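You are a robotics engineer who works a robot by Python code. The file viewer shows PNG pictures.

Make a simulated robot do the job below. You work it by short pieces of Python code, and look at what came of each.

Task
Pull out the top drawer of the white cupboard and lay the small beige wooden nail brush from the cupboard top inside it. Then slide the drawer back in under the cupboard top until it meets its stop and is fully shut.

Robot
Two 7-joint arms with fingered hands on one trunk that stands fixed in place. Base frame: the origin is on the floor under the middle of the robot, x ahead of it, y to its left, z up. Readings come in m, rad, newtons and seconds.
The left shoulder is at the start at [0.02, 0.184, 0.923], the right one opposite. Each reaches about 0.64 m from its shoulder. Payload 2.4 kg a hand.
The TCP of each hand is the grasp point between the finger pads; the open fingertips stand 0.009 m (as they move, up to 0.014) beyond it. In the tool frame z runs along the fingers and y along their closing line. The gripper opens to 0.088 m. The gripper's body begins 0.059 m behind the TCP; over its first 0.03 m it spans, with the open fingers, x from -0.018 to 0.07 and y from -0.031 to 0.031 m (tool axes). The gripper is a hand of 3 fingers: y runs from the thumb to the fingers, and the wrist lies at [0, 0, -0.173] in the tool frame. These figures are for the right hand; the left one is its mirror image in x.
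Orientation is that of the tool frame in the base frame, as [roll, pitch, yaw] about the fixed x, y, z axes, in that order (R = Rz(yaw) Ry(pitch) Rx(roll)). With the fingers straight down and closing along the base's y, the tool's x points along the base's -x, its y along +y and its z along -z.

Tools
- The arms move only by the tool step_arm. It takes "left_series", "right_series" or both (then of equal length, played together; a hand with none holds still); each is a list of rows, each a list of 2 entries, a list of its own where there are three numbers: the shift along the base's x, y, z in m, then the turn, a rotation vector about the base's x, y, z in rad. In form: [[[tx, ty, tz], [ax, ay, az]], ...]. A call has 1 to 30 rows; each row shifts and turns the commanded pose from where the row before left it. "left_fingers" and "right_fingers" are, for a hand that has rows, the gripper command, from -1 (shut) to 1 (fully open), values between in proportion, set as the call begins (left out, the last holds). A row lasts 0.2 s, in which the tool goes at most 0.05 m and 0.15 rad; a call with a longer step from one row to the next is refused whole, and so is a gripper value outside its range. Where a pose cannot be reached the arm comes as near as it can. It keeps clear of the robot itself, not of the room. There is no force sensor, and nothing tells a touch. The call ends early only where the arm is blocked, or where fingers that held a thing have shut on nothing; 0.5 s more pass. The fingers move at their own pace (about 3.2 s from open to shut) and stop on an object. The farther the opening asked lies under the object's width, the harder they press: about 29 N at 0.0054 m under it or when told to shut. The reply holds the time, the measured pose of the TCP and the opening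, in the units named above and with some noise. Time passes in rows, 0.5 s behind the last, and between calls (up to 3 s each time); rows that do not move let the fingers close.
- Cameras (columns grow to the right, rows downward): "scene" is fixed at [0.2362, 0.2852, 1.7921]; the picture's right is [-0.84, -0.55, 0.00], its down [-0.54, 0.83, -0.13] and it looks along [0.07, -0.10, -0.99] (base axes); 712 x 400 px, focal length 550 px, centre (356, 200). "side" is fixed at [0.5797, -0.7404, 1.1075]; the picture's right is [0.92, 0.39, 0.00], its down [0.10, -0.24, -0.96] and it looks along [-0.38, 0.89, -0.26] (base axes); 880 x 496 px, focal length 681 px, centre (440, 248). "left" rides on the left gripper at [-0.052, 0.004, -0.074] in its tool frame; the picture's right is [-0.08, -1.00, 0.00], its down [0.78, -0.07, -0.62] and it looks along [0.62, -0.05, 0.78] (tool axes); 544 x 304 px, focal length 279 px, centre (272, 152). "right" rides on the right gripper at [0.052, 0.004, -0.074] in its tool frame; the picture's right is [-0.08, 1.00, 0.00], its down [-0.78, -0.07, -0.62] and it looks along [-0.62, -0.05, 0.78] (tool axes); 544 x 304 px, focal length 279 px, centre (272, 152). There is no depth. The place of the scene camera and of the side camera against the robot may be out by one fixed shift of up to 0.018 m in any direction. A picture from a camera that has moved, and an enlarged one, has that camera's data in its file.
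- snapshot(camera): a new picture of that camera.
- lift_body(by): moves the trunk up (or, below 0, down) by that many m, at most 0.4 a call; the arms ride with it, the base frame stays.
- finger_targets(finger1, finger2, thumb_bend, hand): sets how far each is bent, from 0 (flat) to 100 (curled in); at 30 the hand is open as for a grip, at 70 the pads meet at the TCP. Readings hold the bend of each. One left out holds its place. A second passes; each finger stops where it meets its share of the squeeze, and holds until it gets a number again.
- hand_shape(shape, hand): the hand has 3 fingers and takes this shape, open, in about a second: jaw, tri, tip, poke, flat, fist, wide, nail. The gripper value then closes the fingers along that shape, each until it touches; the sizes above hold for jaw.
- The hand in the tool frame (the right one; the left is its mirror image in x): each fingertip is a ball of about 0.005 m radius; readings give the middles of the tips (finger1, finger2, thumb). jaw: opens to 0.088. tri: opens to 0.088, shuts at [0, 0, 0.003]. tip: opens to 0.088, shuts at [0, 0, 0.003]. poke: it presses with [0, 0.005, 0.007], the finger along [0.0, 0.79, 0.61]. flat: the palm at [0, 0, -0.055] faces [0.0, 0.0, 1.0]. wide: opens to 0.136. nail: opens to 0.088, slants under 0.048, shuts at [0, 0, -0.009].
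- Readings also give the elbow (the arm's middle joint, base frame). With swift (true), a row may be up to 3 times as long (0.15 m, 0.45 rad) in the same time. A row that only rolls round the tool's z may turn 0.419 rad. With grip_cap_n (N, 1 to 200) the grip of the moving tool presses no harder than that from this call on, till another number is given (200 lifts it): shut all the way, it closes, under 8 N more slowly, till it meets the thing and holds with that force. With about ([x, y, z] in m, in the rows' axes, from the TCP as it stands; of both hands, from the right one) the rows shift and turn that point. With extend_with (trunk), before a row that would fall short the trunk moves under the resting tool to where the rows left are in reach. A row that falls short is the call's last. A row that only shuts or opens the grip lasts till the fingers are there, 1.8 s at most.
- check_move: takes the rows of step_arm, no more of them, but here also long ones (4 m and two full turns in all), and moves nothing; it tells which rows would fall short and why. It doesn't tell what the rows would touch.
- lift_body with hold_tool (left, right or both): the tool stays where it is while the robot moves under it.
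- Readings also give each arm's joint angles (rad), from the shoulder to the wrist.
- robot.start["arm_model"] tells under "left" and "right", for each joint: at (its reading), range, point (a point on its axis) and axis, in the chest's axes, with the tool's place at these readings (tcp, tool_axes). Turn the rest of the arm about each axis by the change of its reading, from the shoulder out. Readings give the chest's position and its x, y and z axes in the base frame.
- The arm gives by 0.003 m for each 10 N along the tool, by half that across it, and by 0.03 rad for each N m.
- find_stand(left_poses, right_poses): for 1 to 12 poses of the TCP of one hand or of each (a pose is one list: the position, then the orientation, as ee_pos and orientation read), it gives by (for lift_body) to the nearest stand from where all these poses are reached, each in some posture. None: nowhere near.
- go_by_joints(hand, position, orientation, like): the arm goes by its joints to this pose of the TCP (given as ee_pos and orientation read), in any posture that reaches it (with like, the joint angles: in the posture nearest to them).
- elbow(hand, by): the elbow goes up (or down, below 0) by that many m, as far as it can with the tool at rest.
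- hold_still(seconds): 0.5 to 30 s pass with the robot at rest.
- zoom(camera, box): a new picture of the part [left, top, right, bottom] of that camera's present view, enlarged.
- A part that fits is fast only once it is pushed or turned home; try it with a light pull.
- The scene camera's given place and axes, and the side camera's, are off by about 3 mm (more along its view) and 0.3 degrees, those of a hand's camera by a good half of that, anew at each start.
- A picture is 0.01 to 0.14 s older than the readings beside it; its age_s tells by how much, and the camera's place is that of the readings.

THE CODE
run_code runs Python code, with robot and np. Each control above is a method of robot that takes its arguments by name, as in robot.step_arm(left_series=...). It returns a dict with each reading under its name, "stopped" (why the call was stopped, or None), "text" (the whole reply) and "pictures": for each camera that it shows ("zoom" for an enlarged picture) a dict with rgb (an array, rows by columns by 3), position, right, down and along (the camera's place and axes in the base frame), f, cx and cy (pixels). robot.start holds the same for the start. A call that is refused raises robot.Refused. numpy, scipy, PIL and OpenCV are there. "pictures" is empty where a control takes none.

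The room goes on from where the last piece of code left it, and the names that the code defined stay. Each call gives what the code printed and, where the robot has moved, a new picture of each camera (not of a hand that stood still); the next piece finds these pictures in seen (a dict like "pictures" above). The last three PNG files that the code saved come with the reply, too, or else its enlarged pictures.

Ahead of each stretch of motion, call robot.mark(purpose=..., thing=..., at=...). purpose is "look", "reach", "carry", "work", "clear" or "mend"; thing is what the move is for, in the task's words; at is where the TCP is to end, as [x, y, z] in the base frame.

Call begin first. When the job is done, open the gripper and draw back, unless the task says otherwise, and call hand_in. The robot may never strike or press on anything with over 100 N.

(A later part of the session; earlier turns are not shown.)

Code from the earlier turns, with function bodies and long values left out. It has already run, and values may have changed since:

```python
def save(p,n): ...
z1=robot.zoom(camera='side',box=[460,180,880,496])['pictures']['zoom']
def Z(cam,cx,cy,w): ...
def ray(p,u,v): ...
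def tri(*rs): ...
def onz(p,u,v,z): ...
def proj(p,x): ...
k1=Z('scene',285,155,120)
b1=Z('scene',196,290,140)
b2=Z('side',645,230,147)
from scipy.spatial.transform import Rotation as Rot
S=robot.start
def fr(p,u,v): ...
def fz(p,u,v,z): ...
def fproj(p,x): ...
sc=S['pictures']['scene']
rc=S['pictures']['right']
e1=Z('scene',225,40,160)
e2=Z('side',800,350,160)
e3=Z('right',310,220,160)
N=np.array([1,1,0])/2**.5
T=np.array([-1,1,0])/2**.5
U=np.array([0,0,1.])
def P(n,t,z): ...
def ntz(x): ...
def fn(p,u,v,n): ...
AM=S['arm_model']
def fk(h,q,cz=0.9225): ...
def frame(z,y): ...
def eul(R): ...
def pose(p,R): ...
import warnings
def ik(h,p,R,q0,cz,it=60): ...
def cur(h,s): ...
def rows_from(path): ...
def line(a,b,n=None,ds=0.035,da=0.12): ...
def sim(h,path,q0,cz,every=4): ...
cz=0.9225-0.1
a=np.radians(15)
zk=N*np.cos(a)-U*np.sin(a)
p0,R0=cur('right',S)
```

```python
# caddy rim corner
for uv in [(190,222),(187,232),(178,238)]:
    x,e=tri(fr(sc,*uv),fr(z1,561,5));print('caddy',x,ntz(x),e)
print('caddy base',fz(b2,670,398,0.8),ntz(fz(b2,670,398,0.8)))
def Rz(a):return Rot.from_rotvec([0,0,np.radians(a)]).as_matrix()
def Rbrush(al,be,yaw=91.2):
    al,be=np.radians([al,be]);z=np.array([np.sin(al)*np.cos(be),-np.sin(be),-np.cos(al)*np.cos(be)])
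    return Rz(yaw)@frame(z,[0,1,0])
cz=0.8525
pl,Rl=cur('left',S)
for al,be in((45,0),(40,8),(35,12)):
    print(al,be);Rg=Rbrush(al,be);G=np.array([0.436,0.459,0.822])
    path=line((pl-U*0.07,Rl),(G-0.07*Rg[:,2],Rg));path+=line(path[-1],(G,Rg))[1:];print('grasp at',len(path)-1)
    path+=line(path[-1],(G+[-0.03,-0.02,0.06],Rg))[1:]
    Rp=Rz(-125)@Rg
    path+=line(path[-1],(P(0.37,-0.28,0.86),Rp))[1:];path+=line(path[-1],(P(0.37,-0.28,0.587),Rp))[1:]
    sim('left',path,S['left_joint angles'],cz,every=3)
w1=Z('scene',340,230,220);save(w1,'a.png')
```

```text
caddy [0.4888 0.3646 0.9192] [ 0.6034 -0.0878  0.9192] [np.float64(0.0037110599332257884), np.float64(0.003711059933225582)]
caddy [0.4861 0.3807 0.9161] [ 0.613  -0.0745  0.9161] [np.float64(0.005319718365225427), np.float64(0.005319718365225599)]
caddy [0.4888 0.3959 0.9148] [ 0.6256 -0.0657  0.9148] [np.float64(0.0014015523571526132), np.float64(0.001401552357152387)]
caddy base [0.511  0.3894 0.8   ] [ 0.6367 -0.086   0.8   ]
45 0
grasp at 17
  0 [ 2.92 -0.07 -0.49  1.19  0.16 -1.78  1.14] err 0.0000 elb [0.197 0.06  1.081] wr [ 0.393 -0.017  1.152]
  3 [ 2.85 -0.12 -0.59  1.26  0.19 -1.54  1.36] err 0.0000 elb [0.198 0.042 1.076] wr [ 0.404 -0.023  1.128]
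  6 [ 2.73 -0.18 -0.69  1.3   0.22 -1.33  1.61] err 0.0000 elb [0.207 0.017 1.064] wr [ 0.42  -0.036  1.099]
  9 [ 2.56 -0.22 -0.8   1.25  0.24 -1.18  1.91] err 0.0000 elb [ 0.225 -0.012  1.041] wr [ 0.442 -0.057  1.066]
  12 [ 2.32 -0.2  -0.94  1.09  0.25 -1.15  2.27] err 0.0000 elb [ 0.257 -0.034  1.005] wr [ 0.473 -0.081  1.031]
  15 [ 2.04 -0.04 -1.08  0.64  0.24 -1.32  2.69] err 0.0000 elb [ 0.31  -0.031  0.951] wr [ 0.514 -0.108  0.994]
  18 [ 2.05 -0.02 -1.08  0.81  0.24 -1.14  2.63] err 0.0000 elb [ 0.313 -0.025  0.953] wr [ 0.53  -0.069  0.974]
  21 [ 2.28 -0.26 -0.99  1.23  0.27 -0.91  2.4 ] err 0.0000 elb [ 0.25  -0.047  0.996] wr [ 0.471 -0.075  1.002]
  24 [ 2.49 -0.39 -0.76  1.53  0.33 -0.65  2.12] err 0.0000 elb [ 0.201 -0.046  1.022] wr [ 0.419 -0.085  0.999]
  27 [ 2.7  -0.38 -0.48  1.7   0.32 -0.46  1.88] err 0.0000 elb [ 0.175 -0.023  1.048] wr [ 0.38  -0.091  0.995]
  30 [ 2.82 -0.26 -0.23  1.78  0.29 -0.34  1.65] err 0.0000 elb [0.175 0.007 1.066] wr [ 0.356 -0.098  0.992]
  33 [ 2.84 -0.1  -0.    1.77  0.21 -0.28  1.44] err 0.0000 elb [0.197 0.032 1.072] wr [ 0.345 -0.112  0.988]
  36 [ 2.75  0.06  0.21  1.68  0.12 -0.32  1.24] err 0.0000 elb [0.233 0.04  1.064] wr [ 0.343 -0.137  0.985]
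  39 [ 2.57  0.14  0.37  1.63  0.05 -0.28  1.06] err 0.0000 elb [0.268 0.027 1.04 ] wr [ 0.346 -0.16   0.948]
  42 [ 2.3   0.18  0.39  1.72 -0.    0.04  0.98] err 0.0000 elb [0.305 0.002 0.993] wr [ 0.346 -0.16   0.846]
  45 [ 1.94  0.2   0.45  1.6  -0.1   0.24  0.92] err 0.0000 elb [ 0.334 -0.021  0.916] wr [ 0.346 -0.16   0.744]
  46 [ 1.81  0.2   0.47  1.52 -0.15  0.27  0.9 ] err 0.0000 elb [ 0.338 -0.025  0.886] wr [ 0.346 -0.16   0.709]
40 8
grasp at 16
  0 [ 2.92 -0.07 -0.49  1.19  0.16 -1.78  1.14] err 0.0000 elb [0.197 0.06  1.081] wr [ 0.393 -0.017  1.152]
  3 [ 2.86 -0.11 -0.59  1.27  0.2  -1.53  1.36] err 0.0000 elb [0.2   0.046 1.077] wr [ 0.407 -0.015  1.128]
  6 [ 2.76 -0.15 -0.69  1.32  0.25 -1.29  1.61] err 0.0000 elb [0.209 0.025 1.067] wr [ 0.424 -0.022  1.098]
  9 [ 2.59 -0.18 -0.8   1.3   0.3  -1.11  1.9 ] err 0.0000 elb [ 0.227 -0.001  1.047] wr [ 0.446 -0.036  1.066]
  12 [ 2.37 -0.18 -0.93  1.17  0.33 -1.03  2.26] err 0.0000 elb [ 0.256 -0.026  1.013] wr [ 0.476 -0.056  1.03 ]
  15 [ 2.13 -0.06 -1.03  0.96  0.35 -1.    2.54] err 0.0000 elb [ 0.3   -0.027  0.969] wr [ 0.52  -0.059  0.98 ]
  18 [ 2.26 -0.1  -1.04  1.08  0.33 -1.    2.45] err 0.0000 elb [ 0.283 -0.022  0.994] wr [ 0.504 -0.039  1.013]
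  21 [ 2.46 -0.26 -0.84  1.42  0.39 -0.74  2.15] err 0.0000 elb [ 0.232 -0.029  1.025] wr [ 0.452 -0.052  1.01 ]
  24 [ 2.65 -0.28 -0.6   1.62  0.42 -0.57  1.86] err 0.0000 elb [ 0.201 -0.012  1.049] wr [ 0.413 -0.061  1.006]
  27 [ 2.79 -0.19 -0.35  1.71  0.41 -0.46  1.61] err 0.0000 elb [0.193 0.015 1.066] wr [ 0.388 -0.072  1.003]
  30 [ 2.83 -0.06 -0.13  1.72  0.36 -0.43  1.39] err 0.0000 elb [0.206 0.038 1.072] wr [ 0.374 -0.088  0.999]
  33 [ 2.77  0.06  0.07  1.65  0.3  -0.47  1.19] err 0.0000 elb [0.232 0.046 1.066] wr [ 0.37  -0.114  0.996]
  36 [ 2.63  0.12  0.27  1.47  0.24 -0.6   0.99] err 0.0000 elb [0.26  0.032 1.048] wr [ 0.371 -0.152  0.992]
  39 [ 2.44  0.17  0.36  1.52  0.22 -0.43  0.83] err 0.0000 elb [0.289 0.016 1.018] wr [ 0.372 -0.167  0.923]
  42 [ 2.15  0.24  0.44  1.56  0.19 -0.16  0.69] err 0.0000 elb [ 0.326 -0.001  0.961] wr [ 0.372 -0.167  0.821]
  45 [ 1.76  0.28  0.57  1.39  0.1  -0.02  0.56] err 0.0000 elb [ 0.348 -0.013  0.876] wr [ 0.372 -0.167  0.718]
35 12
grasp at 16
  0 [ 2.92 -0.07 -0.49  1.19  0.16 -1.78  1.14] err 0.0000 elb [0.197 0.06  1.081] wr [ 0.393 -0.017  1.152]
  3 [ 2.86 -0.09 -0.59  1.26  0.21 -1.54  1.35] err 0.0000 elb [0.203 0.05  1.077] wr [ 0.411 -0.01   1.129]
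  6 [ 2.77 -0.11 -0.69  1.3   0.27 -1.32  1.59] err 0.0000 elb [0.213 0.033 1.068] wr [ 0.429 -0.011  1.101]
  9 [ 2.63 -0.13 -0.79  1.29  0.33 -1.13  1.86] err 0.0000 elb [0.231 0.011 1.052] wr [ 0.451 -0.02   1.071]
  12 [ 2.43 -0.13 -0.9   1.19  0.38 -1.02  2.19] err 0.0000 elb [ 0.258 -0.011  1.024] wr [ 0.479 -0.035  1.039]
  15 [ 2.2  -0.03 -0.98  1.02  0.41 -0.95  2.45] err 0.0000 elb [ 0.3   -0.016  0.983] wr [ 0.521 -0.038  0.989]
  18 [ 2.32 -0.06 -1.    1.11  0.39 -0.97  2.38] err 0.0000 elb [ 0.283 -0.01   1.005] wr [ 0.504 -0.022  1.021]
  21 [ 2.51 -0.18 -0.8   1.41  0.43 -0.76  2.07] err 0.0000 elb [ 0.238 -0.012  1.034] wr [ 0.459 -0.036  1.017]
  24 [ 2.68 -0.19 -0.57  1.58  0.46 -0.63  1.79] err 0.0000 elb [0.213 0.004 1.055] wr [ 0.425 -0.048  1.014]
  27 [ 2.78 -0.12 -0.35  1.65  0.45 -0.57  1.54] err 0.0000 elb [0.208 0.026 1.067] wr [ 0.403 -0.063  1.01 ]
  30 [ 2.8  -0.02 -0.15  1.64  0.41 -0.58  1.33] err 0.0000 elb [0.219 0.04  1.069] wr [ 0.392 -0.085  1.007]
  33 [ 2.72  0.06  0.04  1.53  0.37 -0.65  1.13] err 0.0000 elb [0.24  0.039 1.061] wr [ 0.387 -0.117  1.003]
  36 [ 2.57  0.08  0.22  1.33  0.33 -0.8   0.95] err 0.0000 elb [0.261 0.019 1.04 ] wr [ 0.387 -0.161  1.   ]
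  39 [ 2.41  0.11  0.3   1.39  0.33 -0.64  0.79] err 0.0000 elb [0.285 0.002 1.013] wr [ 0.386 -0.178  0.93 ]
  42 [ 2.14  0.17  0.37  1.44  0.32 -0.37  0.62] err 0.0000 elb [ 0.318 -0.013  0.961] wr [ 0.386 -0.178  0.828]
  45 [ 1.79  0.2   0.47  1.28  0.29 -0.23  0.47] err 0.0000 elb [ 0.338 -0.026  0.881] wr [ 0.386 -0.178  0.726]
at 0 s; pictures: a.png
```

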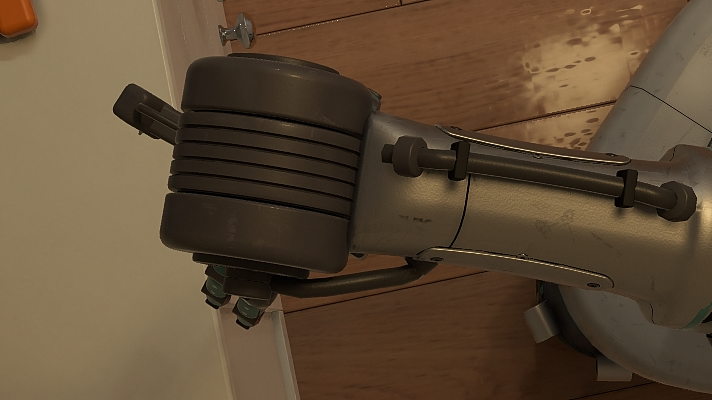

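```python
def show(r):
    global L;L=r
    print('stopped:',r['stopped'],'clock',r['clock'],'chest',r['chest position'])
    for h in('left','right'):
        print(h,'ntz',ntz(np.array(r[h+'_ee_pos'])),r[h+'_ee_pos'],r[h+'_orientation'],'gap',r[h+'_finger_gap'],r[h+'_bend'],'q',r[h+'_joint angles'],'elb',ntz(np.array(r[h+'_elbow'])))
def ease(n):
    v=np.ones(n);k=min(2,n//3)
    for i in range(k): v[i]=v[-1-i]=(i+1)/(k+1)
    return np.concatenate([[0],np.cumsum(v)/v.sum()])
def bez(pts,s):
    pts=[np.array(p,float) for p in pts]
    while len(pts)>1: pts=[a*(1-s)+b*s for a,b in zip(pts[:-1],pts[1:])]
    return pts[0]
def curve(pts,Ra,Rb,n):
    rv=Rot.from_matrix(Rb@Ra.T).as_rotvec()
    return [(bez(pts,s),Rot.from_rotvec(rv*s).as_matrix()@Ra) for s in ease(n)]
def mx(rows): return max(np.linalg.norm(r[0]) for r in rows),max(np.linalg.norm(r[1]) for r in rows)
a=np.radians(10);zk=N*np.cos(a)-U*np.sin(a);Rk=frame(zk,-T)
K=P(0.448,-0.2512,0.6604)
pre=K-0.04*zk
robot.mark(purpose='reach',thing='top drawer knob',at=[float(v) for v in K+0.005*zk])
show(robot.lift_body(by=-0.07))
p0,R0=cur('right',L)
rows=rows_from(curve([p0,P(0.31,-0.251,0.73),pre],R0,Rk,20));print(mx(rows))
c=robot.check_move(right_series=rows)['text'];print(c)
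if 'every row' in c: show(robot.step_arm(right_series=rows,right_fingers=0.4))
```

```text
stopped: None clock 1.4 chest [0.0001, 0.0003, 0.8519]
left ntz [ 0.3912 -0.0162  0.9787] [0.2881, 0.2652, 0.9787] [-3.141, -0.001, 3.142] gap 0.0881 [30.0, 30.0, 30.0] q [2.915, -0.065, -0.489, 1.182, 0.166, -1.784, 1.14] elb [0.1968 0.0598 1.0806]
right ntz [ 0.2209 -0.2397  0.9649] [0.3257, -0.0133, 0.9649] [-3.141, 0.003, -3.14] gap 0.0878 [30.0, 30.0, 30.0] q [2.576, -0.173, 0.759, 0.674, -0.286, -1.922, -0.935] elb [ 0.0225 -0.201   1.042 ]
(np.float64(0.02648751881051327), np.float64(0.1416036090462971))
every row is in reach
right fingertips at the last pose, as now bent (base frame): [[0.504, 0.08, 0.675], [0.503, 0.078, 0.659], [0.433, 0.149, 0.667]]
stopped: None clock 6.0 chest [0.0002, 0.0003, 0.8519]
left ntz [ 0.3914 -0.0163  0.9784] [0.2883, 0.2652, 0.9784] [-3.141, -0.001, 3.142] gap 0.0881 [30.0, 30.0, 30.0] q [2.915, -0.065, -0.489, 1.183, 0.166, -1.784, 1.14] elb [0.1968 0.0598 1.0806]
right ntz [ 0.4091 -0.2514  0.6674] [0.4671, 0.1115, 0.6674] [-3.131, -1.395, 0.772] gap 0.06 [42.0, 42.0, 43.0] q [0.935, 0.126, 1.878, 1.269, -0.094, 0.309, -0.541] elb [ 0.0202 -0.2884  0.7162]
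at 6 s; pictures: scene, right, left, side
```

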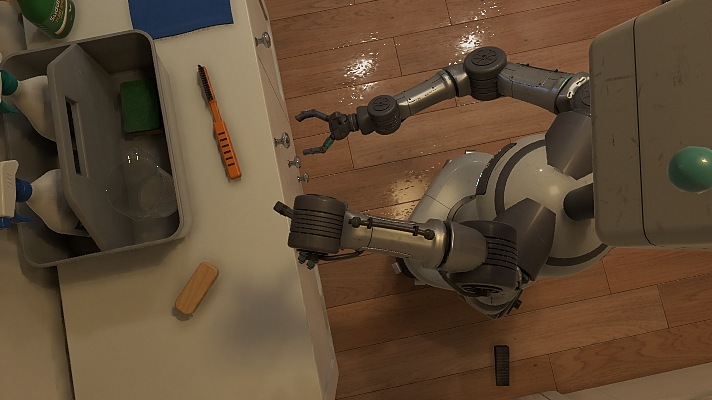

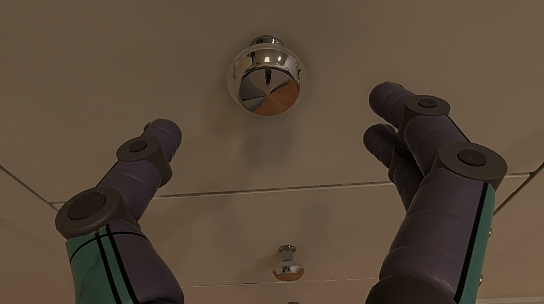

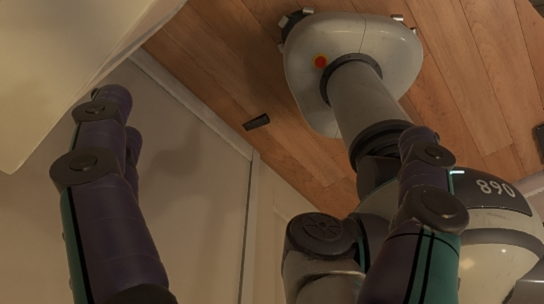

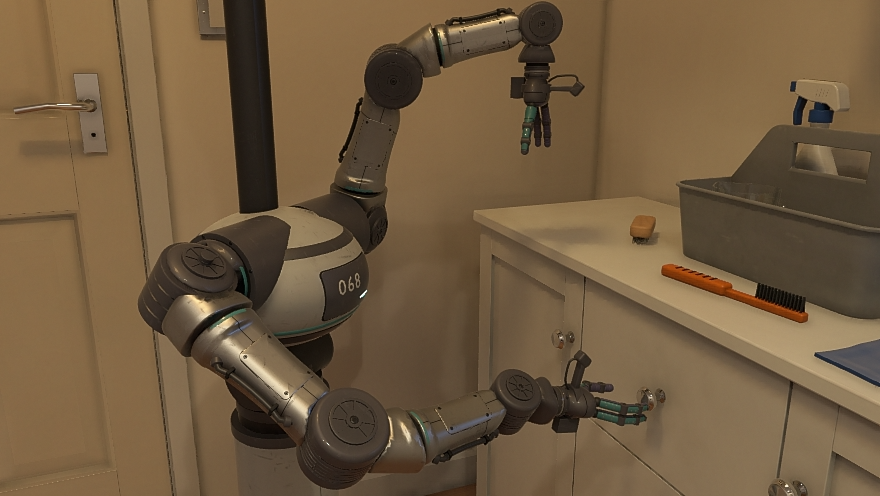

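```python
pr=seen['right'];print(proj(pr,K), 'seen ~ (267,80)')
o,d=ray(pr,267,80);print(ntz(o+d*(0.448-o@N)/(d@N)))
print(L['right_fingertips'])
a1=Z('scene',305,135,120);a2=Z('side',625,400,147)
p,R=cur('right',L)
for t in L['right_fingertips']: print(fproj(a1,p+R@t),fproj(a2,p+R@t))
save(a1,'a.png');save(a2,'b.png')
```

```text
[268.2427  85.0975] seen ~ (267,80)
[ 0.448  -0.2509  0.663 ]
[[0.0087, 0.0365, 0.0029], [-0.0076, 0.0364, 0.0027], [-0.0005, -0.0369, 0.0032]]
[313.4701 102.3485] [552.2148 281.2055]
[326.7169 113.3137] [534.3667 350.5514]
[359.2023 308.7289] [342.8786 174.0533]
at 6 s; pictures: a.png, b.png
```

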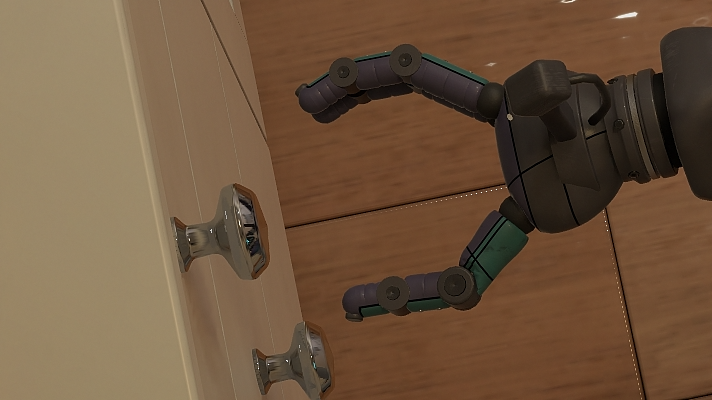

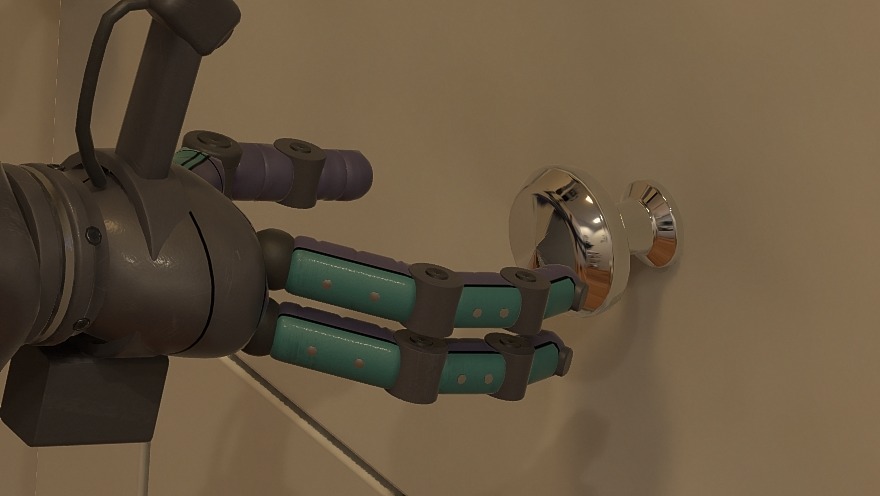

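```python
K=P(0.448,-0.251,0.661)
Gk=K+0.006*zk
robot.mark(purpose='reach',thing='top drawer knob',at=[float(v) for v in Gk])
show(robot.step_arm(right_series=rows_from(curve([pre,Gk],Rk,Rk,4)),right_fingers=0.15))
show(robot.step_arm(right_series=[[[0,0,0],[0,0,0]]],right_fingers=-1))
print(L['right_fingertips'])
a1=Z('scene',295,135,120);a2=Z('side',640,400,147)
save(a1,'a.png');save(a2,'b.png')
```

```text
stopped: None clock 7.2 chest [0.0002, 0.0004, 0.8519]
left ntz [ 0.3914 -0.0163  0.9784] [0.2883, 0.2652, 0.9784] [-3.141, -0.001, 3.142] gap 0.0881 [30.0, 30.0, 30.0] q [2.915, -0.065, -0.489, 1.183, 0.166, -1.784, 1.14] elb [0.1968 0.0598 1.0806]
right ntz [ 0.4545 -0.2511  0.6601] [0.4989, 0.1438, 0.6601] [-3.136, -1.397, 0.778] gap 0.0493 [48.0, 48.0, 48.0] q [1.005, -0.127, 1.911, 0.799, -0.131, 0.099, -0.534] elb [ 0.0666 -0.2493  0.7351]
stopped: None clock 9.3 chest [0.0001, -0.0001, 0.8517]
left ntz [ 0.3925 -0.0158  0.98  ] [0.2887, 0.2664, 0.98] [-3.141, -0.001, 3.142] gap 0.0881 [30.0, 30.0, 30.0] q [2.916, -0.065, -0.489, 1.183, 0.164, -1.785, 1.14] elb [0.1968 0.0598 1.0806]
right ntz [ 0.4559 -0.2476  0.6628] [0.4975, 0.1473, 0.6628] [-3.136, -1.399, 0.78] gap 0.0192 [74.0, 69.0, 61.0] q [1.007, -0.138, 1.915, 0.792, -0.133, 0.101, -0.534] elb [ 0.0674 -0.2474  0.7349]
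[[0.0074, 0.0028, -0.0022], [-0.0082, 0.0082, 0.0015], [0.0001, -0.0104, -0.0006]]
at 9 s; pictures: scene, right, side, a.png, b.png
```

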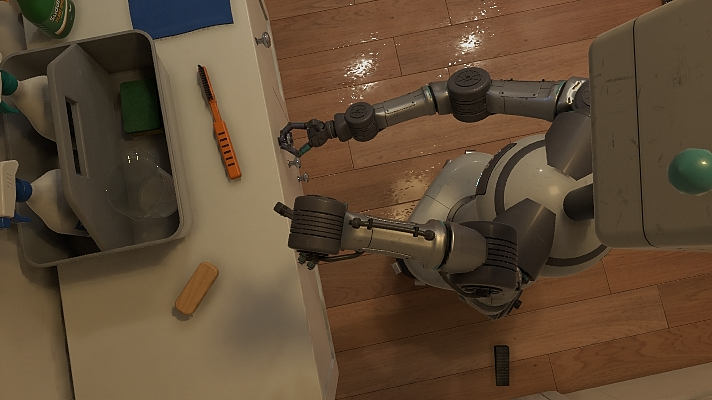

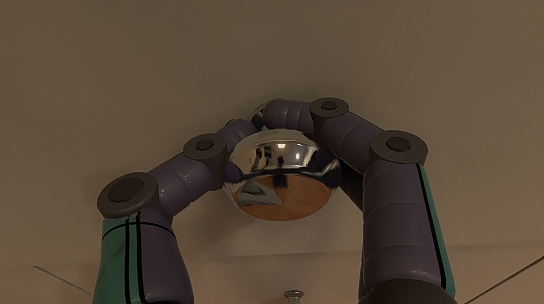

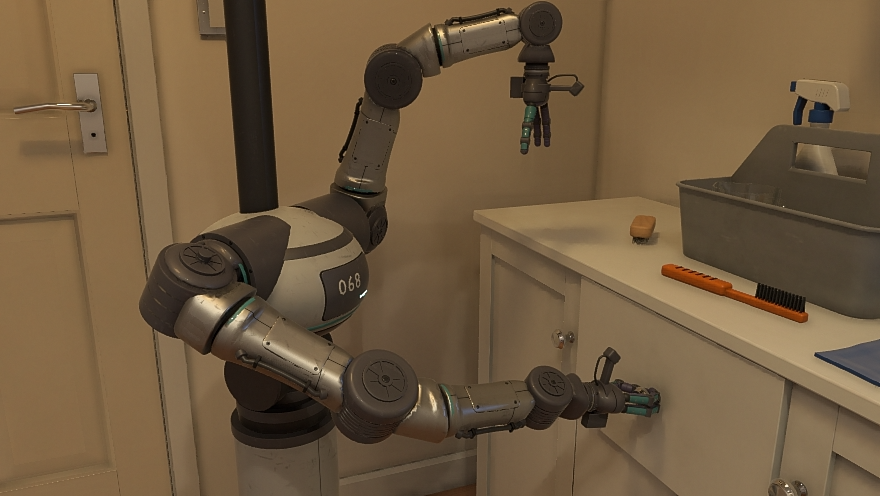

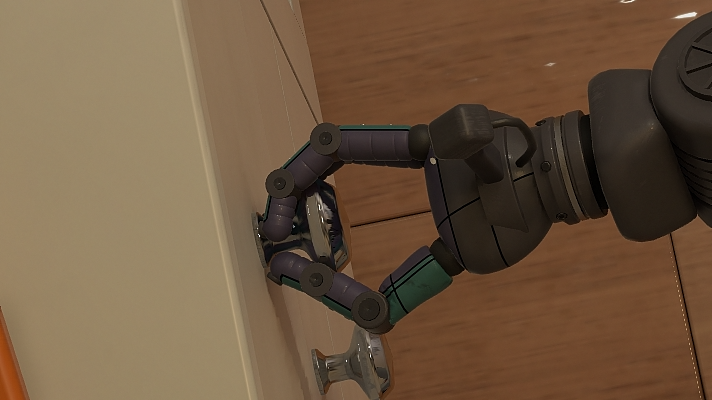

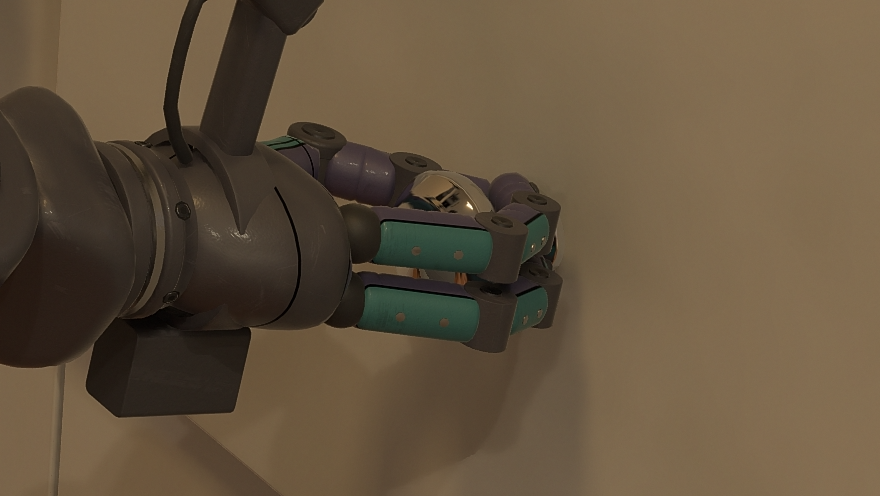

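```python
Ok=Gk-0.20*N
rows=rows_from(curve([Gk,Ok],Rk,Rk,16));print(mx(rows))
c=robot.check_move(right_series=rows)['text'];print(c)
if 'every row' in c:
    robot.mark(purpose='work',thing='top drawer',at=[float(v) for v in Ok])
    show(robot.step_arm(right_series=rows));print(L['right_fingertips'])
a1=Z('scene',340,130,400);save(a1,'a.png')
```

```text
(np.float64(0.014285714285714303), np.float64(0.0))
every row is in reach
right fingertips at the last pose, as now bent (base frame): [[0.358, -0.001, 0.669], [0.363, -0.005, 0.652], [0.349, 0.008, 0.661]]
stopped: None clock 12.9 chest [-0.0003, -0.0001, 0.8517]
left ntz [ 0.3922 -0.0158  0.9801] [0.2885, 0.2661, 0.9801] [-3.141, -0.001, 3.142] gap 0.0881 [30.0, 30.0, 30.0] q [2.915, -0.063, -0.489, 1.178, 0.164, -1.789, 1.14] elb [0.1972 0.0583 1.0803]
right ntz [ 0.2553 -0.2485  0.6624] [0.3562, 0.0048, 0.6624] [-3.136, -1.397, 0.777] gap 0.0168 [73.0, 69.0, 61.0] q [0.595, 0.688, 1.963, 2.093, -0.23, 0.506, -0.513] elb [-0.1257 -0.326   0.6928]
[[0.0071, 0.0031, -0.0009], [-0.0078, 0.0085, 0.0013], [0.0007, -0.0116, 0.0001]]
at 13 s; pictures: scene, right, side, a.png
```

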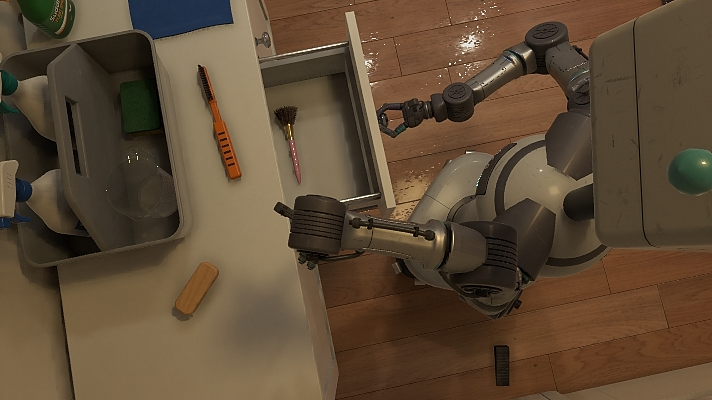

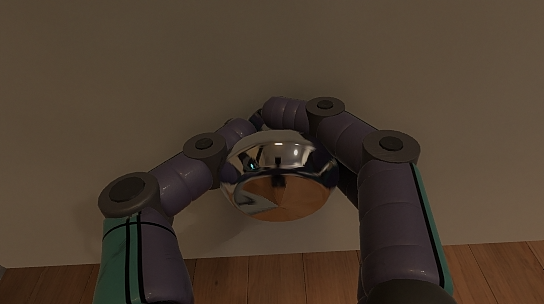

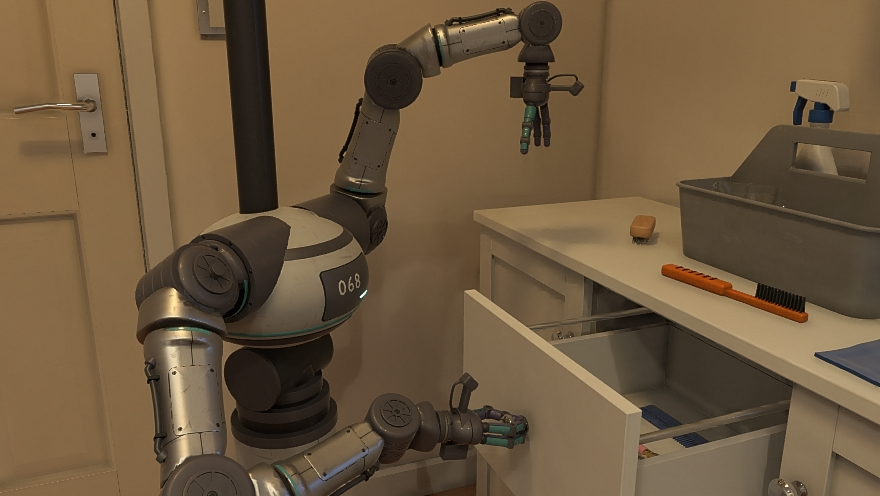

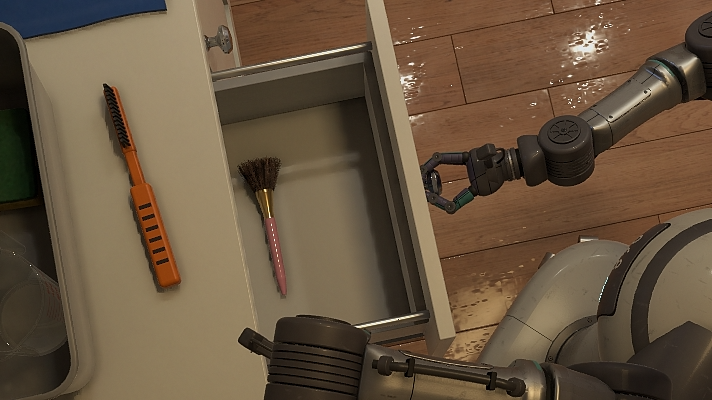

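```python
d1=Z('scene',315,85,180);d2=Z('scene',330,175,180);d3=Z('side',640,385,330)
save(d1,'a.png');save(d2,'b.png');save(d3,'c.png')
```

```text
at 13 s; pictures: a.png, b.png, c.png
```

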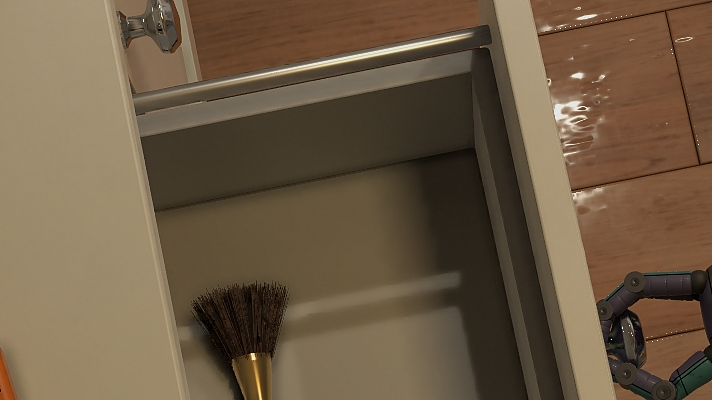

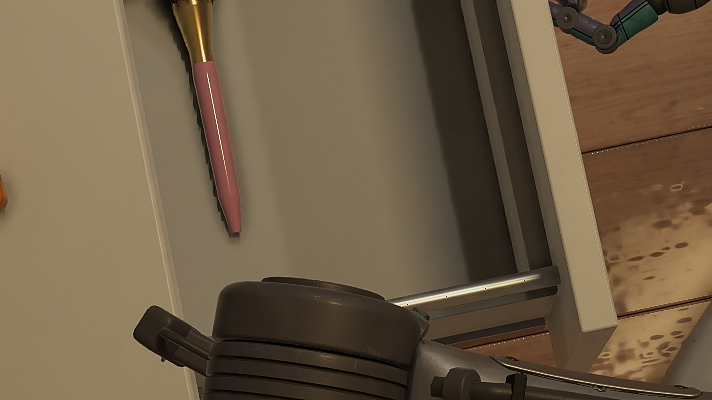

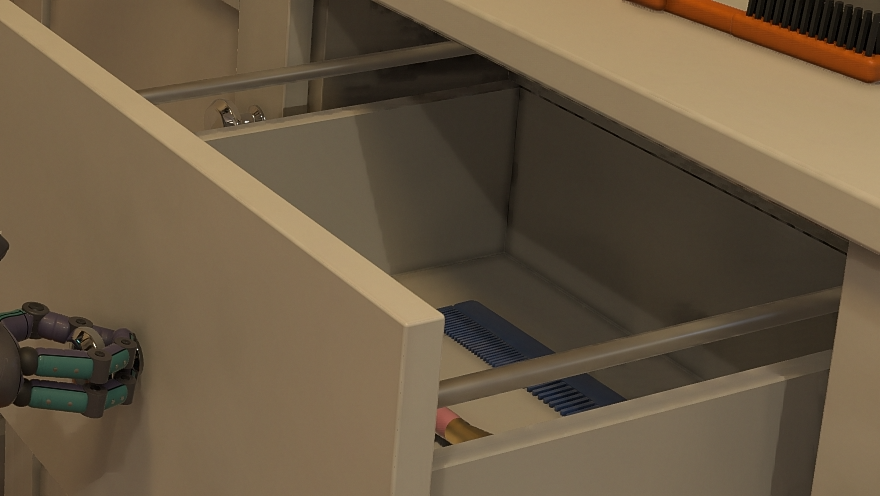

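```python
def ft(p,u,v,t):
    o,d=fr(p,u,v);return o+d*(t-o@T)/(d@T)
x,e=tri(fr(d2,204,62),fr(d3,450,426));print('makeup ferrule',ntz(x),e)
x,e=tri(fr(d2,617,325),fr(seen['side'],464,291));print('front top left outer',ntz(x),e)
for uv in[(617,325),(583,332)]:print('panel',ntz(fz(d2,*uv,0.775)))
for z in(0.72,0.73,0.74):print('rails',z,ntz(fz(d2,480,291,z)),ntz(fz(d3,300,72,z)),ntz(fz(d1,320,68,z)),ntz(fz(d3,640,345,z)))
for z in(0.68,0.69,0.70):print('wall top inner',z,ntz(fz(d1,470,72,z)),ntz(fz(d1,200,126,z)),ntz(fz(d3,630,400,z)),ntz(fz(d3,350,117,z)),ntz(fz(d3,518,87,z)))
for z in(0.56,0.57,0.58):print('floor',z,ntz(fz(d1,474,148,z)),ntz(fz(d1,160,211,z)),ntz(fz(d3,505,251,z)),ntz(fz(d3,392,275,z)))
for p,uv in[(d2,(235,235)),(d1,(192,300)),(d1,(290,287))]:print('makeup',ntz(fz(p,*uv,0.58)))
```

```text
makeup ferrule [ 0.4396 -0.2669  0.5901] [np.float64(0.0013311901991461131), np.float64(0.0013311901991460494)]
front top left outer [ 0.262  -0.0566  0.7766] [np.float64(0.0005162239003068738), np.float64(0.000516223900306864)]
panel [ 0.2623 -0.057   0.775 ]
panel [ 0.2786 -0.057   0.775 ]
rails 0.72 [ 0.3199 -0.0927  0.72  ] [ 0.4518 -0.0973  0.72  ] [ 0.3687 -0.4081  0.72  ] [ 0.4071 -0.4136  0.72  ]
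rails 0.73 [ 0.3202 -0.0914  0.73  ] [ 0.4367 -0.1191  0.73  ] [ 0.3686 -0.4039  0.73  ] [ 0.3931 -0.427   0.73  ]
rails 0.74 [ 0.3206 -0.0902  0.74  ] [ 0.4216 -0.1408  0.74  ] [ 0.3685 -0.3997  0.74  ] [ 0.3792 -0.4405  0.74  ]
wall top inner 0.68 [ 0.2915 -0.4065  0.68  ] [ 0.4375 -0.4064  0.68  ] [ 0.4245 -0.3947  0.68  ] [ 0.4981 -0.0845  0.68  ] [ 0.6241 -0.0827  0.68  ]
wall top inner 0.69 [ 0.2921 -0.4025  0.69  ] [ 0.4367 -0.4024  0.69  ] [ 0.4115 -0.4074  0.69  ] [ 0.4834 -0.1045  0.69  ] [ 0.6064 -0.1027  0.69  ]
wall top inner 0.7 [ 0.2927 -0.3984  0.7   ] [ 0.436  -0.3983  0.7   ] [ 0.3985 -0.42    0.7   ] [ 0.4686 -0.1245  0.7   ] [ 0.5886 -0.1228  0.7   ]
floor 0.56 [ 0.2912 -0.4091  0.56  ] [ 0.4785 -0.4089  0.56  ] [ 0.6363 -0.0712  0.56  ] [ 0.5479 -0.0716  0.56  ]
floor 0.57 [ 0.2918 -0.4054  0.57  ] [ 0.4775 -0.4053  0.57  ] [ 0.6223 -0.087   0.57  ] [ 0.5355 -0.0874  0.57  ]
floor 0.58 [ 0.2923 -0.4017  0.58  ] [ 0.4765 -0.4016  0.58  ] [ 0.6082 -0.1029  0.58  ] [ 0.5231 -0.1032  0.58  ]
makeup [ 0.4431 -0.1692  0.58  ]
makeup [ 0.4683 -0.3461  0.58  ]
makeup [ 0.412  -0.3423  0.58  ]
at 13 s; pictures: none, as the robot has not moved
```

```python
Rg=Rbrush(40,6);G=np.array([0.4357,0.458,0.8255])
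preL=G+np.array([-0.006,-0.025,0.045])
pl,Rl=cur('left',L)
path=curve([pl,np.array([0.40,0.37,0.94]),preL],Rl,Rg,15)
sim('left',path+[(G,Rg)],L['left_joint angles'],0.852,every=3)
rows=rows_from(path);print(mx(rows))
c=robot.check_move(left_series=rows+rows_from(curve([preL,G],Rg,Rg,4)))['text'];print(c)
if 'every row' in c:
    robot.mark(purpose='reach',thing='nail brush',at=[float(v) for v in G])
    show(robot.step_arm(left_series=rows,left_fingers=0.45))
    a1=Z('scene',205,275,160);a2=Z('side',635,210,200)
    save(a1,'a.png');save(a2,'b.png')
```

```text
0 [ 2.92 -0.06 -0.49  1.19  0.16 -1.79  1.14] err 0.0000 elb [0.196 0.06  1.081] wr [ 0.392 -0.016  1.153]
  3 [ 2.82 -0.05 -0.57  1.14  0.18 -1.64  1.3 ] err 0.0000 elb [0.215 0.049 1.073] wr [ 0.417 -0.016  1.139]
  6 [ 2.68 -0.05 -0.69  1.09  0.22 -1.42  1.57] err 0.0000 elb [0.238 0.03  1.058] wr [ 0.447 -0.023  1.111]
  9 [ 2.51 -0.06 -0.8   1.05  0.26 -1.24  1.9 ] err 0.0000 elb [0.26  0.008 1.035] wr [ 0.474 -0.037  1.075]
  12 [ 2.3  -0.05 -0.93  0.95  0.28 -1.13  2.28] err 0.0000 elb [ 0.285 -0.012  1.001] wr [ 0.501 -0.053  1.033]
  15 [ 2.15 -0.02 -1.02  0.83  0.29 -1.13  2.56] err 0.0000 elb [ 0.305 -0.02   0.972] wr [ 0.52  -0.065  1.002]
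  16 [ 2.05  0.05 -1.01  0.82  0.3  -1.03  2.58] err 0.0000 elb [ 0.323 -0.015  0.95 ] wr [ 0.542 -0.052  0.957]
(np.float64(0.02289412908735628), np.float64(0.128852589209318))
every row is in reach
left fingertips at the last pose, as now bent (base frame): [[0.388, 0.468, 0.824], [0.388, 0.455, 0.814], [0.486, 0.457, 0.827]]
stopped: None clock 16.3 chest [-0.0003, -0.0001, 0.8517]
left ntz [0.6107 0.0011 0.8704] [0.431, 0.4326, 0.8704] [-3.037, 0.696, -1.547] gap 0.0615 [41.0, 41.0, 43.0] q [2.142, -0.01, -1.018, 0.796, 0.279, -1.154, 2.578] elb [ 0.3079 -0.0185  0.9719]
right ntz [ 0.2553 -0.2485  0.6624] [0.3562, 0.0048, 0.6624] [-3.138, -1.399, 0.777] gap 0.0167 [73.0, 69.0, 61.0] q [0.595, 0.689, 1.963, 2.094, -0.23, 0.506, -0.513] elb [-0.1243 -0.3246  0.6943]
at 16 s; pictures: scene, left, side, a.png, b.png
```

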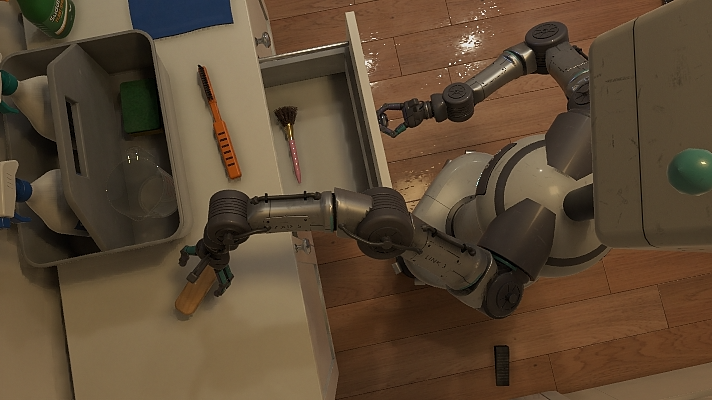

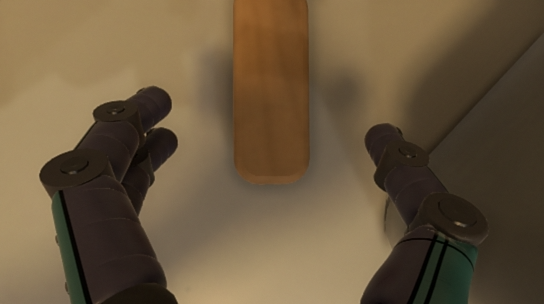

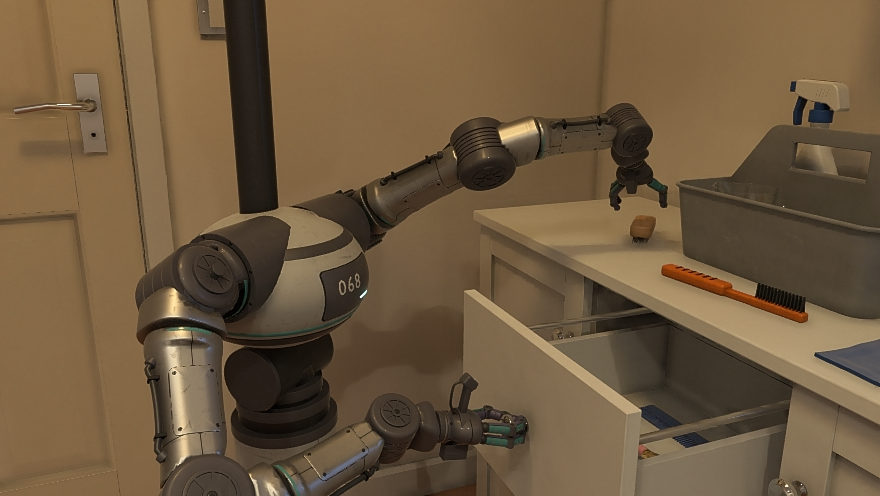

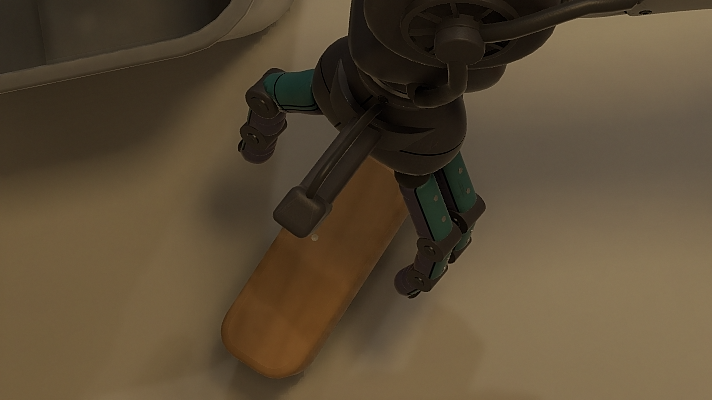

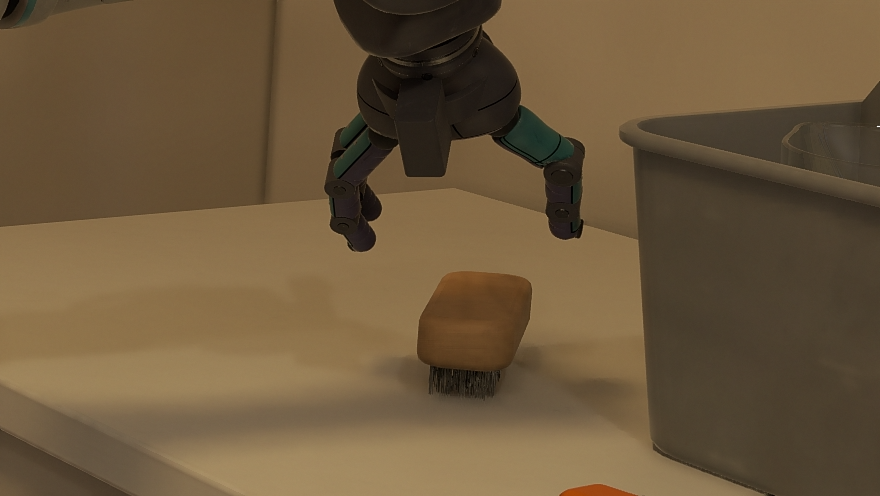

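```python
pc=seen['left']
for uv in[(233,10),(308,10),(234,155),(310,155),(272,184)]:print(onz(pc,*uv,0.829))
p,R=cur('left',L)
for t in L['left_fingertips']: print(fproj(a1,p+R@t),fproj(a2,p+R@t))
```

```text
[0.4168 0.4951 0.829 ]
[0.4528 0.4984 0.829 ]
[0.4188 0.4273 0.829 ]
[0.455 0.428 0.829]
[0.4368 0.414  0.829 ]
[406.7933 285.2122] [367.2233 210.4697]
[431.758  256.5491] [360.5926 240.0336]
[256.771  152.1522] [562.6615 227.4137]
at 16 s; pictures: none, as the robot has not moved
```

```python
G=np.array([0.4352,0.460,0.826])
robot.mark(purpose='reach',thing='nail brush',at=[float(v) for v in G])
show(robot.step_arm(left_series=rows_from(curve([preL,G],Rg,Rg,5)),left_fingers=0.2))
show(robot.step_arm(left_series=[[[0,0,0],[0,0,0]]],left_fingers=-1,grip_cap_n=12))
print(L['left_fingertips'])
a1=Z('scene',205,280,160);a2=Z('side',640,220,150)
save(a1,'a.png');save(a2,'b.png')
```

```text
stopped: None clock 18.1 chest [-0.0003, -0.0001, 0.8517]
left ntz [0.6323 0.0161 0.826 ] [0.4357, 0.4585, 0.826] [-3.037, 0.696, -1.548] gap 0.0517 [46.0, 46.0, 47.0] q [2.044, 0.066, -1.0, 0.778, 0.293, -1.047, 2.587] elb [ 0.3265 -0.0103  0.9459]
right ntz [ 0.2552 -0.2485  0.6624] [0.3562, 0.0047, 0.6624] [-3.136, -1.399, 0.777] gap 0.0169 [73.0, 69.0, 61.0] q [0.595, 0.689, 1.963, 2.094, -0.23, 0.506, -0.513] elb [-0.1243 -0.3246  0.6943]
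stopped: None clock 19.7 chest [-0.0003, -0.0001, 0.8517]
left ntz [0.6323 0.016  0.8259] [0.4358, 0.4584, 0.8259] [-3.039, 0.696, -1.551] gap 0.032 [56.0, 56.0, 56.0] q [2.044, 0.066, -1.0, 0.778, 0.293, -1.045, 2.587] elb [ 0.3265 -0.0103  0.9459]
right ntz [ 0.2551 -0.2487  0.6625] [0.3562, 0.0045, 0.6625] [-3.136, -1.398, 0.775] gap 0.0164 [73.0, 70.0, 61.0] q [0.593, 0.689, 1.965, 2.094, -0.232, 0.504, -0.511] elb [-0.1243 -0.3246  0.6943]
[[-0.0077, 0.0211, 0.0036], [0.0077, 0.021, 0.0018], [0.0, -0.0211, 0.0017]]
at 20 s; pictures: scene, left, side, a.png, b.png
```

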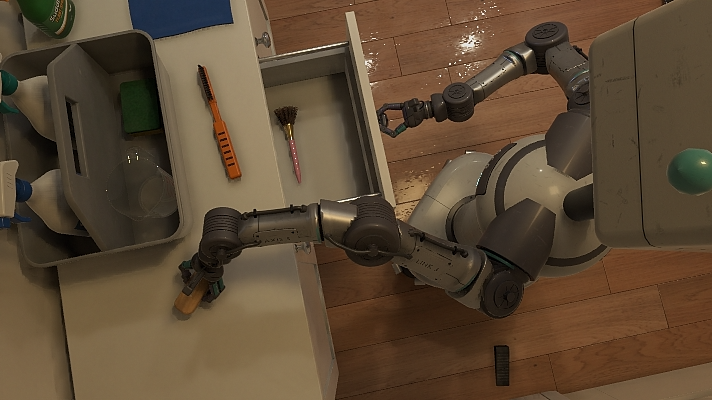

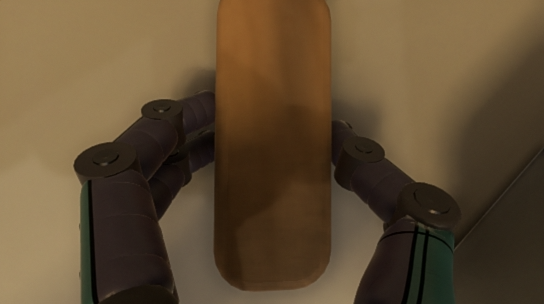

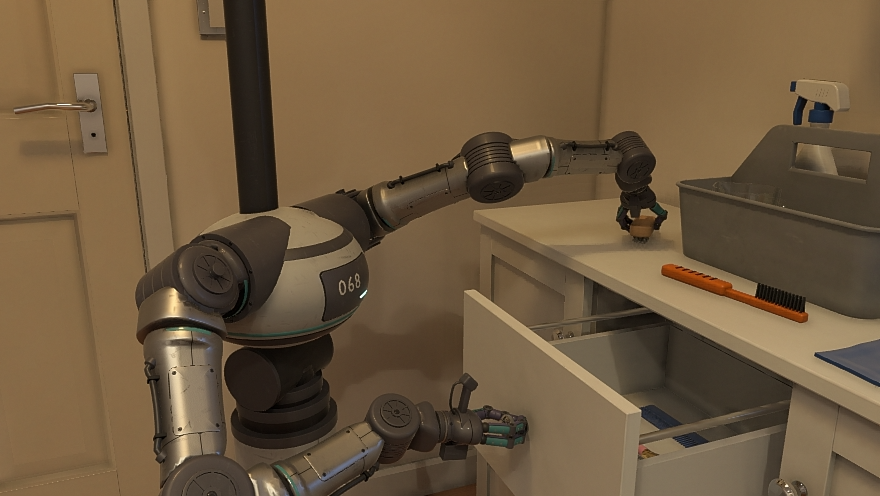

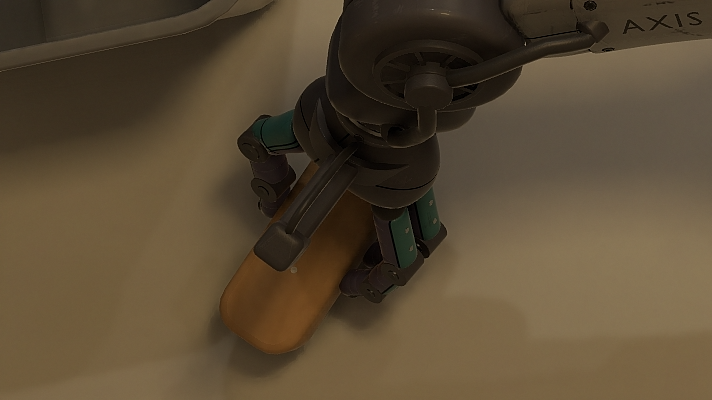

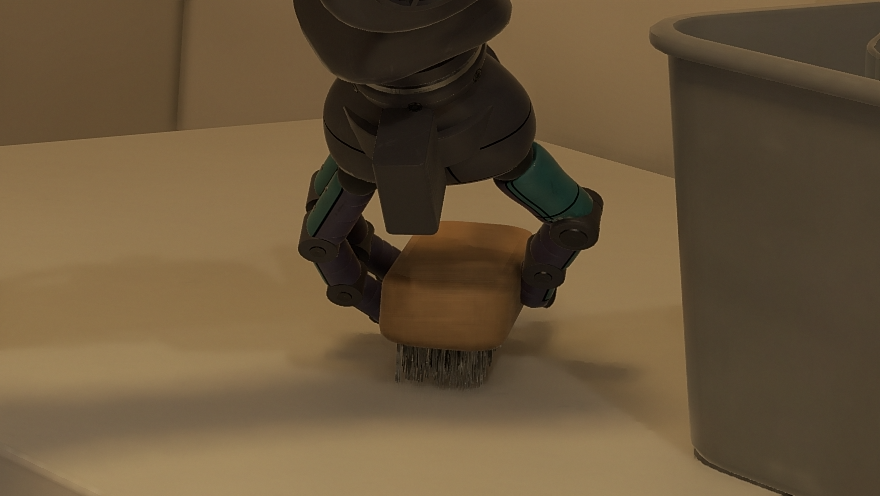

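```python
Rp=Rz(-130)@Rg
A=P(0.362,-0.285,0.77);D=P(0.362,-0.285,0.605)
pts=[G,G+[-0.01,-0.01,0.10],P(0.42,0.0,0.87),P(0.362,-0.27,0.90),P(0.362,-0.285,0.88),A]
ss=np.linspace(0,1,400);xy=np.array([bez(pts,s) for s in ss]);al=np.concatenate([[0],np.cumsum(np.linalg.norm(np.diff(xy,axis=0),axis=1))]);al/=al[-1]
path=[]
for u in ease(26):
    w=np.clip((u-0.03)/0.90,0,1);w=0.6*w+0.4*(3*w*w-2*w**3)
    path.append((bez(pts,np.interp(u,al,ss)),Rz(-130*w)@Rg))
for p,R in path[::2]:print(ntz(p))
sim('left',path+line((A,Rp),(D,Rp))[1:],L['left_joint angles'],0.852,every=3)
rows=rows_from(path);print(mx(rows))
c=robot.check_move(left_series=rows+rows_from(line((A,Rp),(D,Rp),n=4)))['text'];print(c)
```

```text
[0.633  0.0175 0.826 ]
[0.6258 0.0169 0.8464]
[0.5929 0.0082 0.8723]
[ 0.5548 -0.01    0.8827]
[ 0.519  -0.0344  0.8867]
[ 0.4864 -0.0634  0.8879]
[ 0.4572 -0.0958  0.8873]
[ 0.4313 -0.1307  0.8855]
[ 0.4085 -0.1678  0.8819]
[ 0.389  -0.2062  0.8755]
[ 0.3734 -0.2447  0.8626]
[ 0.364  -0.2752  0.834 ]
[ 0.362  -0.2846  0.7918]
[ 0.362 -0.285  0.77 ]
  0 [ 2.05  0.06 -1.    0.81  0.29 -1.03  2.58] err 0.0001 elb [ 0.324 -0.013  0.95 ] wr [ 0.543 -0.05   0.958]
  3 [ 2.21 -0.05 -0.98  1.01  0.29 -0.96  2.44] err 0.0001 elb [ 0.295 -0.019  0.985] wr [ 0.516 -0.045  0.994]
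  6 [ 2.51 -0.25 -0.82  1.47  0.32 -0.73  2.15] err 0.0000 elb [ 0.226 -0.021  1.033] wr [ 0.447 -0.041  1.015]
  9 [ 2.78 -0.3  -0.58  1.75  0.34 -0.57  1.87] err 0.0000 elb [0.177 0.003 1.062] wr [ 0.39  -0.042  1.019]
  12 [ 2.97 -0.23 -0.33  1.88  0.35 -0.48  1.61] err 0.0000 elb [0.159 0.037 1.079] wr [ 0.355 -0.05   1.019]
  15 [ 2.97 -0.27 -0.26  1.88  0.79 -0.56  1.02] err 0.0000 elb [0.151 0.029 1.077] wr [ 0.341 -0.069  1.016]
  18 [ 2.89 -0.16 -0.08  1.76  0.77 -0.58  0.81] err 0.0000 elb [0.18  0.031 1.075] wr [ 0.343 -0.104  1.007]
  21 [ 2.69 -0.09  0.07  1.57  0.74 -0.61  0.64] err 0.0000 elb [0.218 0.009 1.056] wr [ 0.354 -0.151  0.983]
  24 [ 2.48 -0.01  0.18  1.51  0.72 -0.53  0.43] err 0.0000 elb [ 0.258 -0.008  1.025] wr [ 0.368 -0.173  0.924]
  27 [ 2.34  0.06  0.26  1.56  0.75 -0.36  0.28] err 0.0000 elb [ 0.285 -0.014  1.   ] wr [ 0.368 -0.173  0.869]
  30 [ 1.99  0.19  0.44  1.49  0.73 -0.11  0.05] err 0.0000 elb [ 0.331 -0.019  0.926] wr [ 0.368 -0.173  0.77 ]
  31 [ 1.85  0.22  0.5   1.43  0.7  -0.07 -0.01] err 0.0000 elb [ 0.339 -0.02   0.896] wr [ 0.368 -0.173  0.737]
(np.float64(0.021805380636753083), np.float64(0.12600631224517098))
every row is in reach
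left fingertips at the last pose, as now bent (base frame): [[0.478, 0.064, 0.606], [0.469, 0.072, 0.595], [0.445, 0.037, 0.605]]
at 20 s; pictures: scene, side
```

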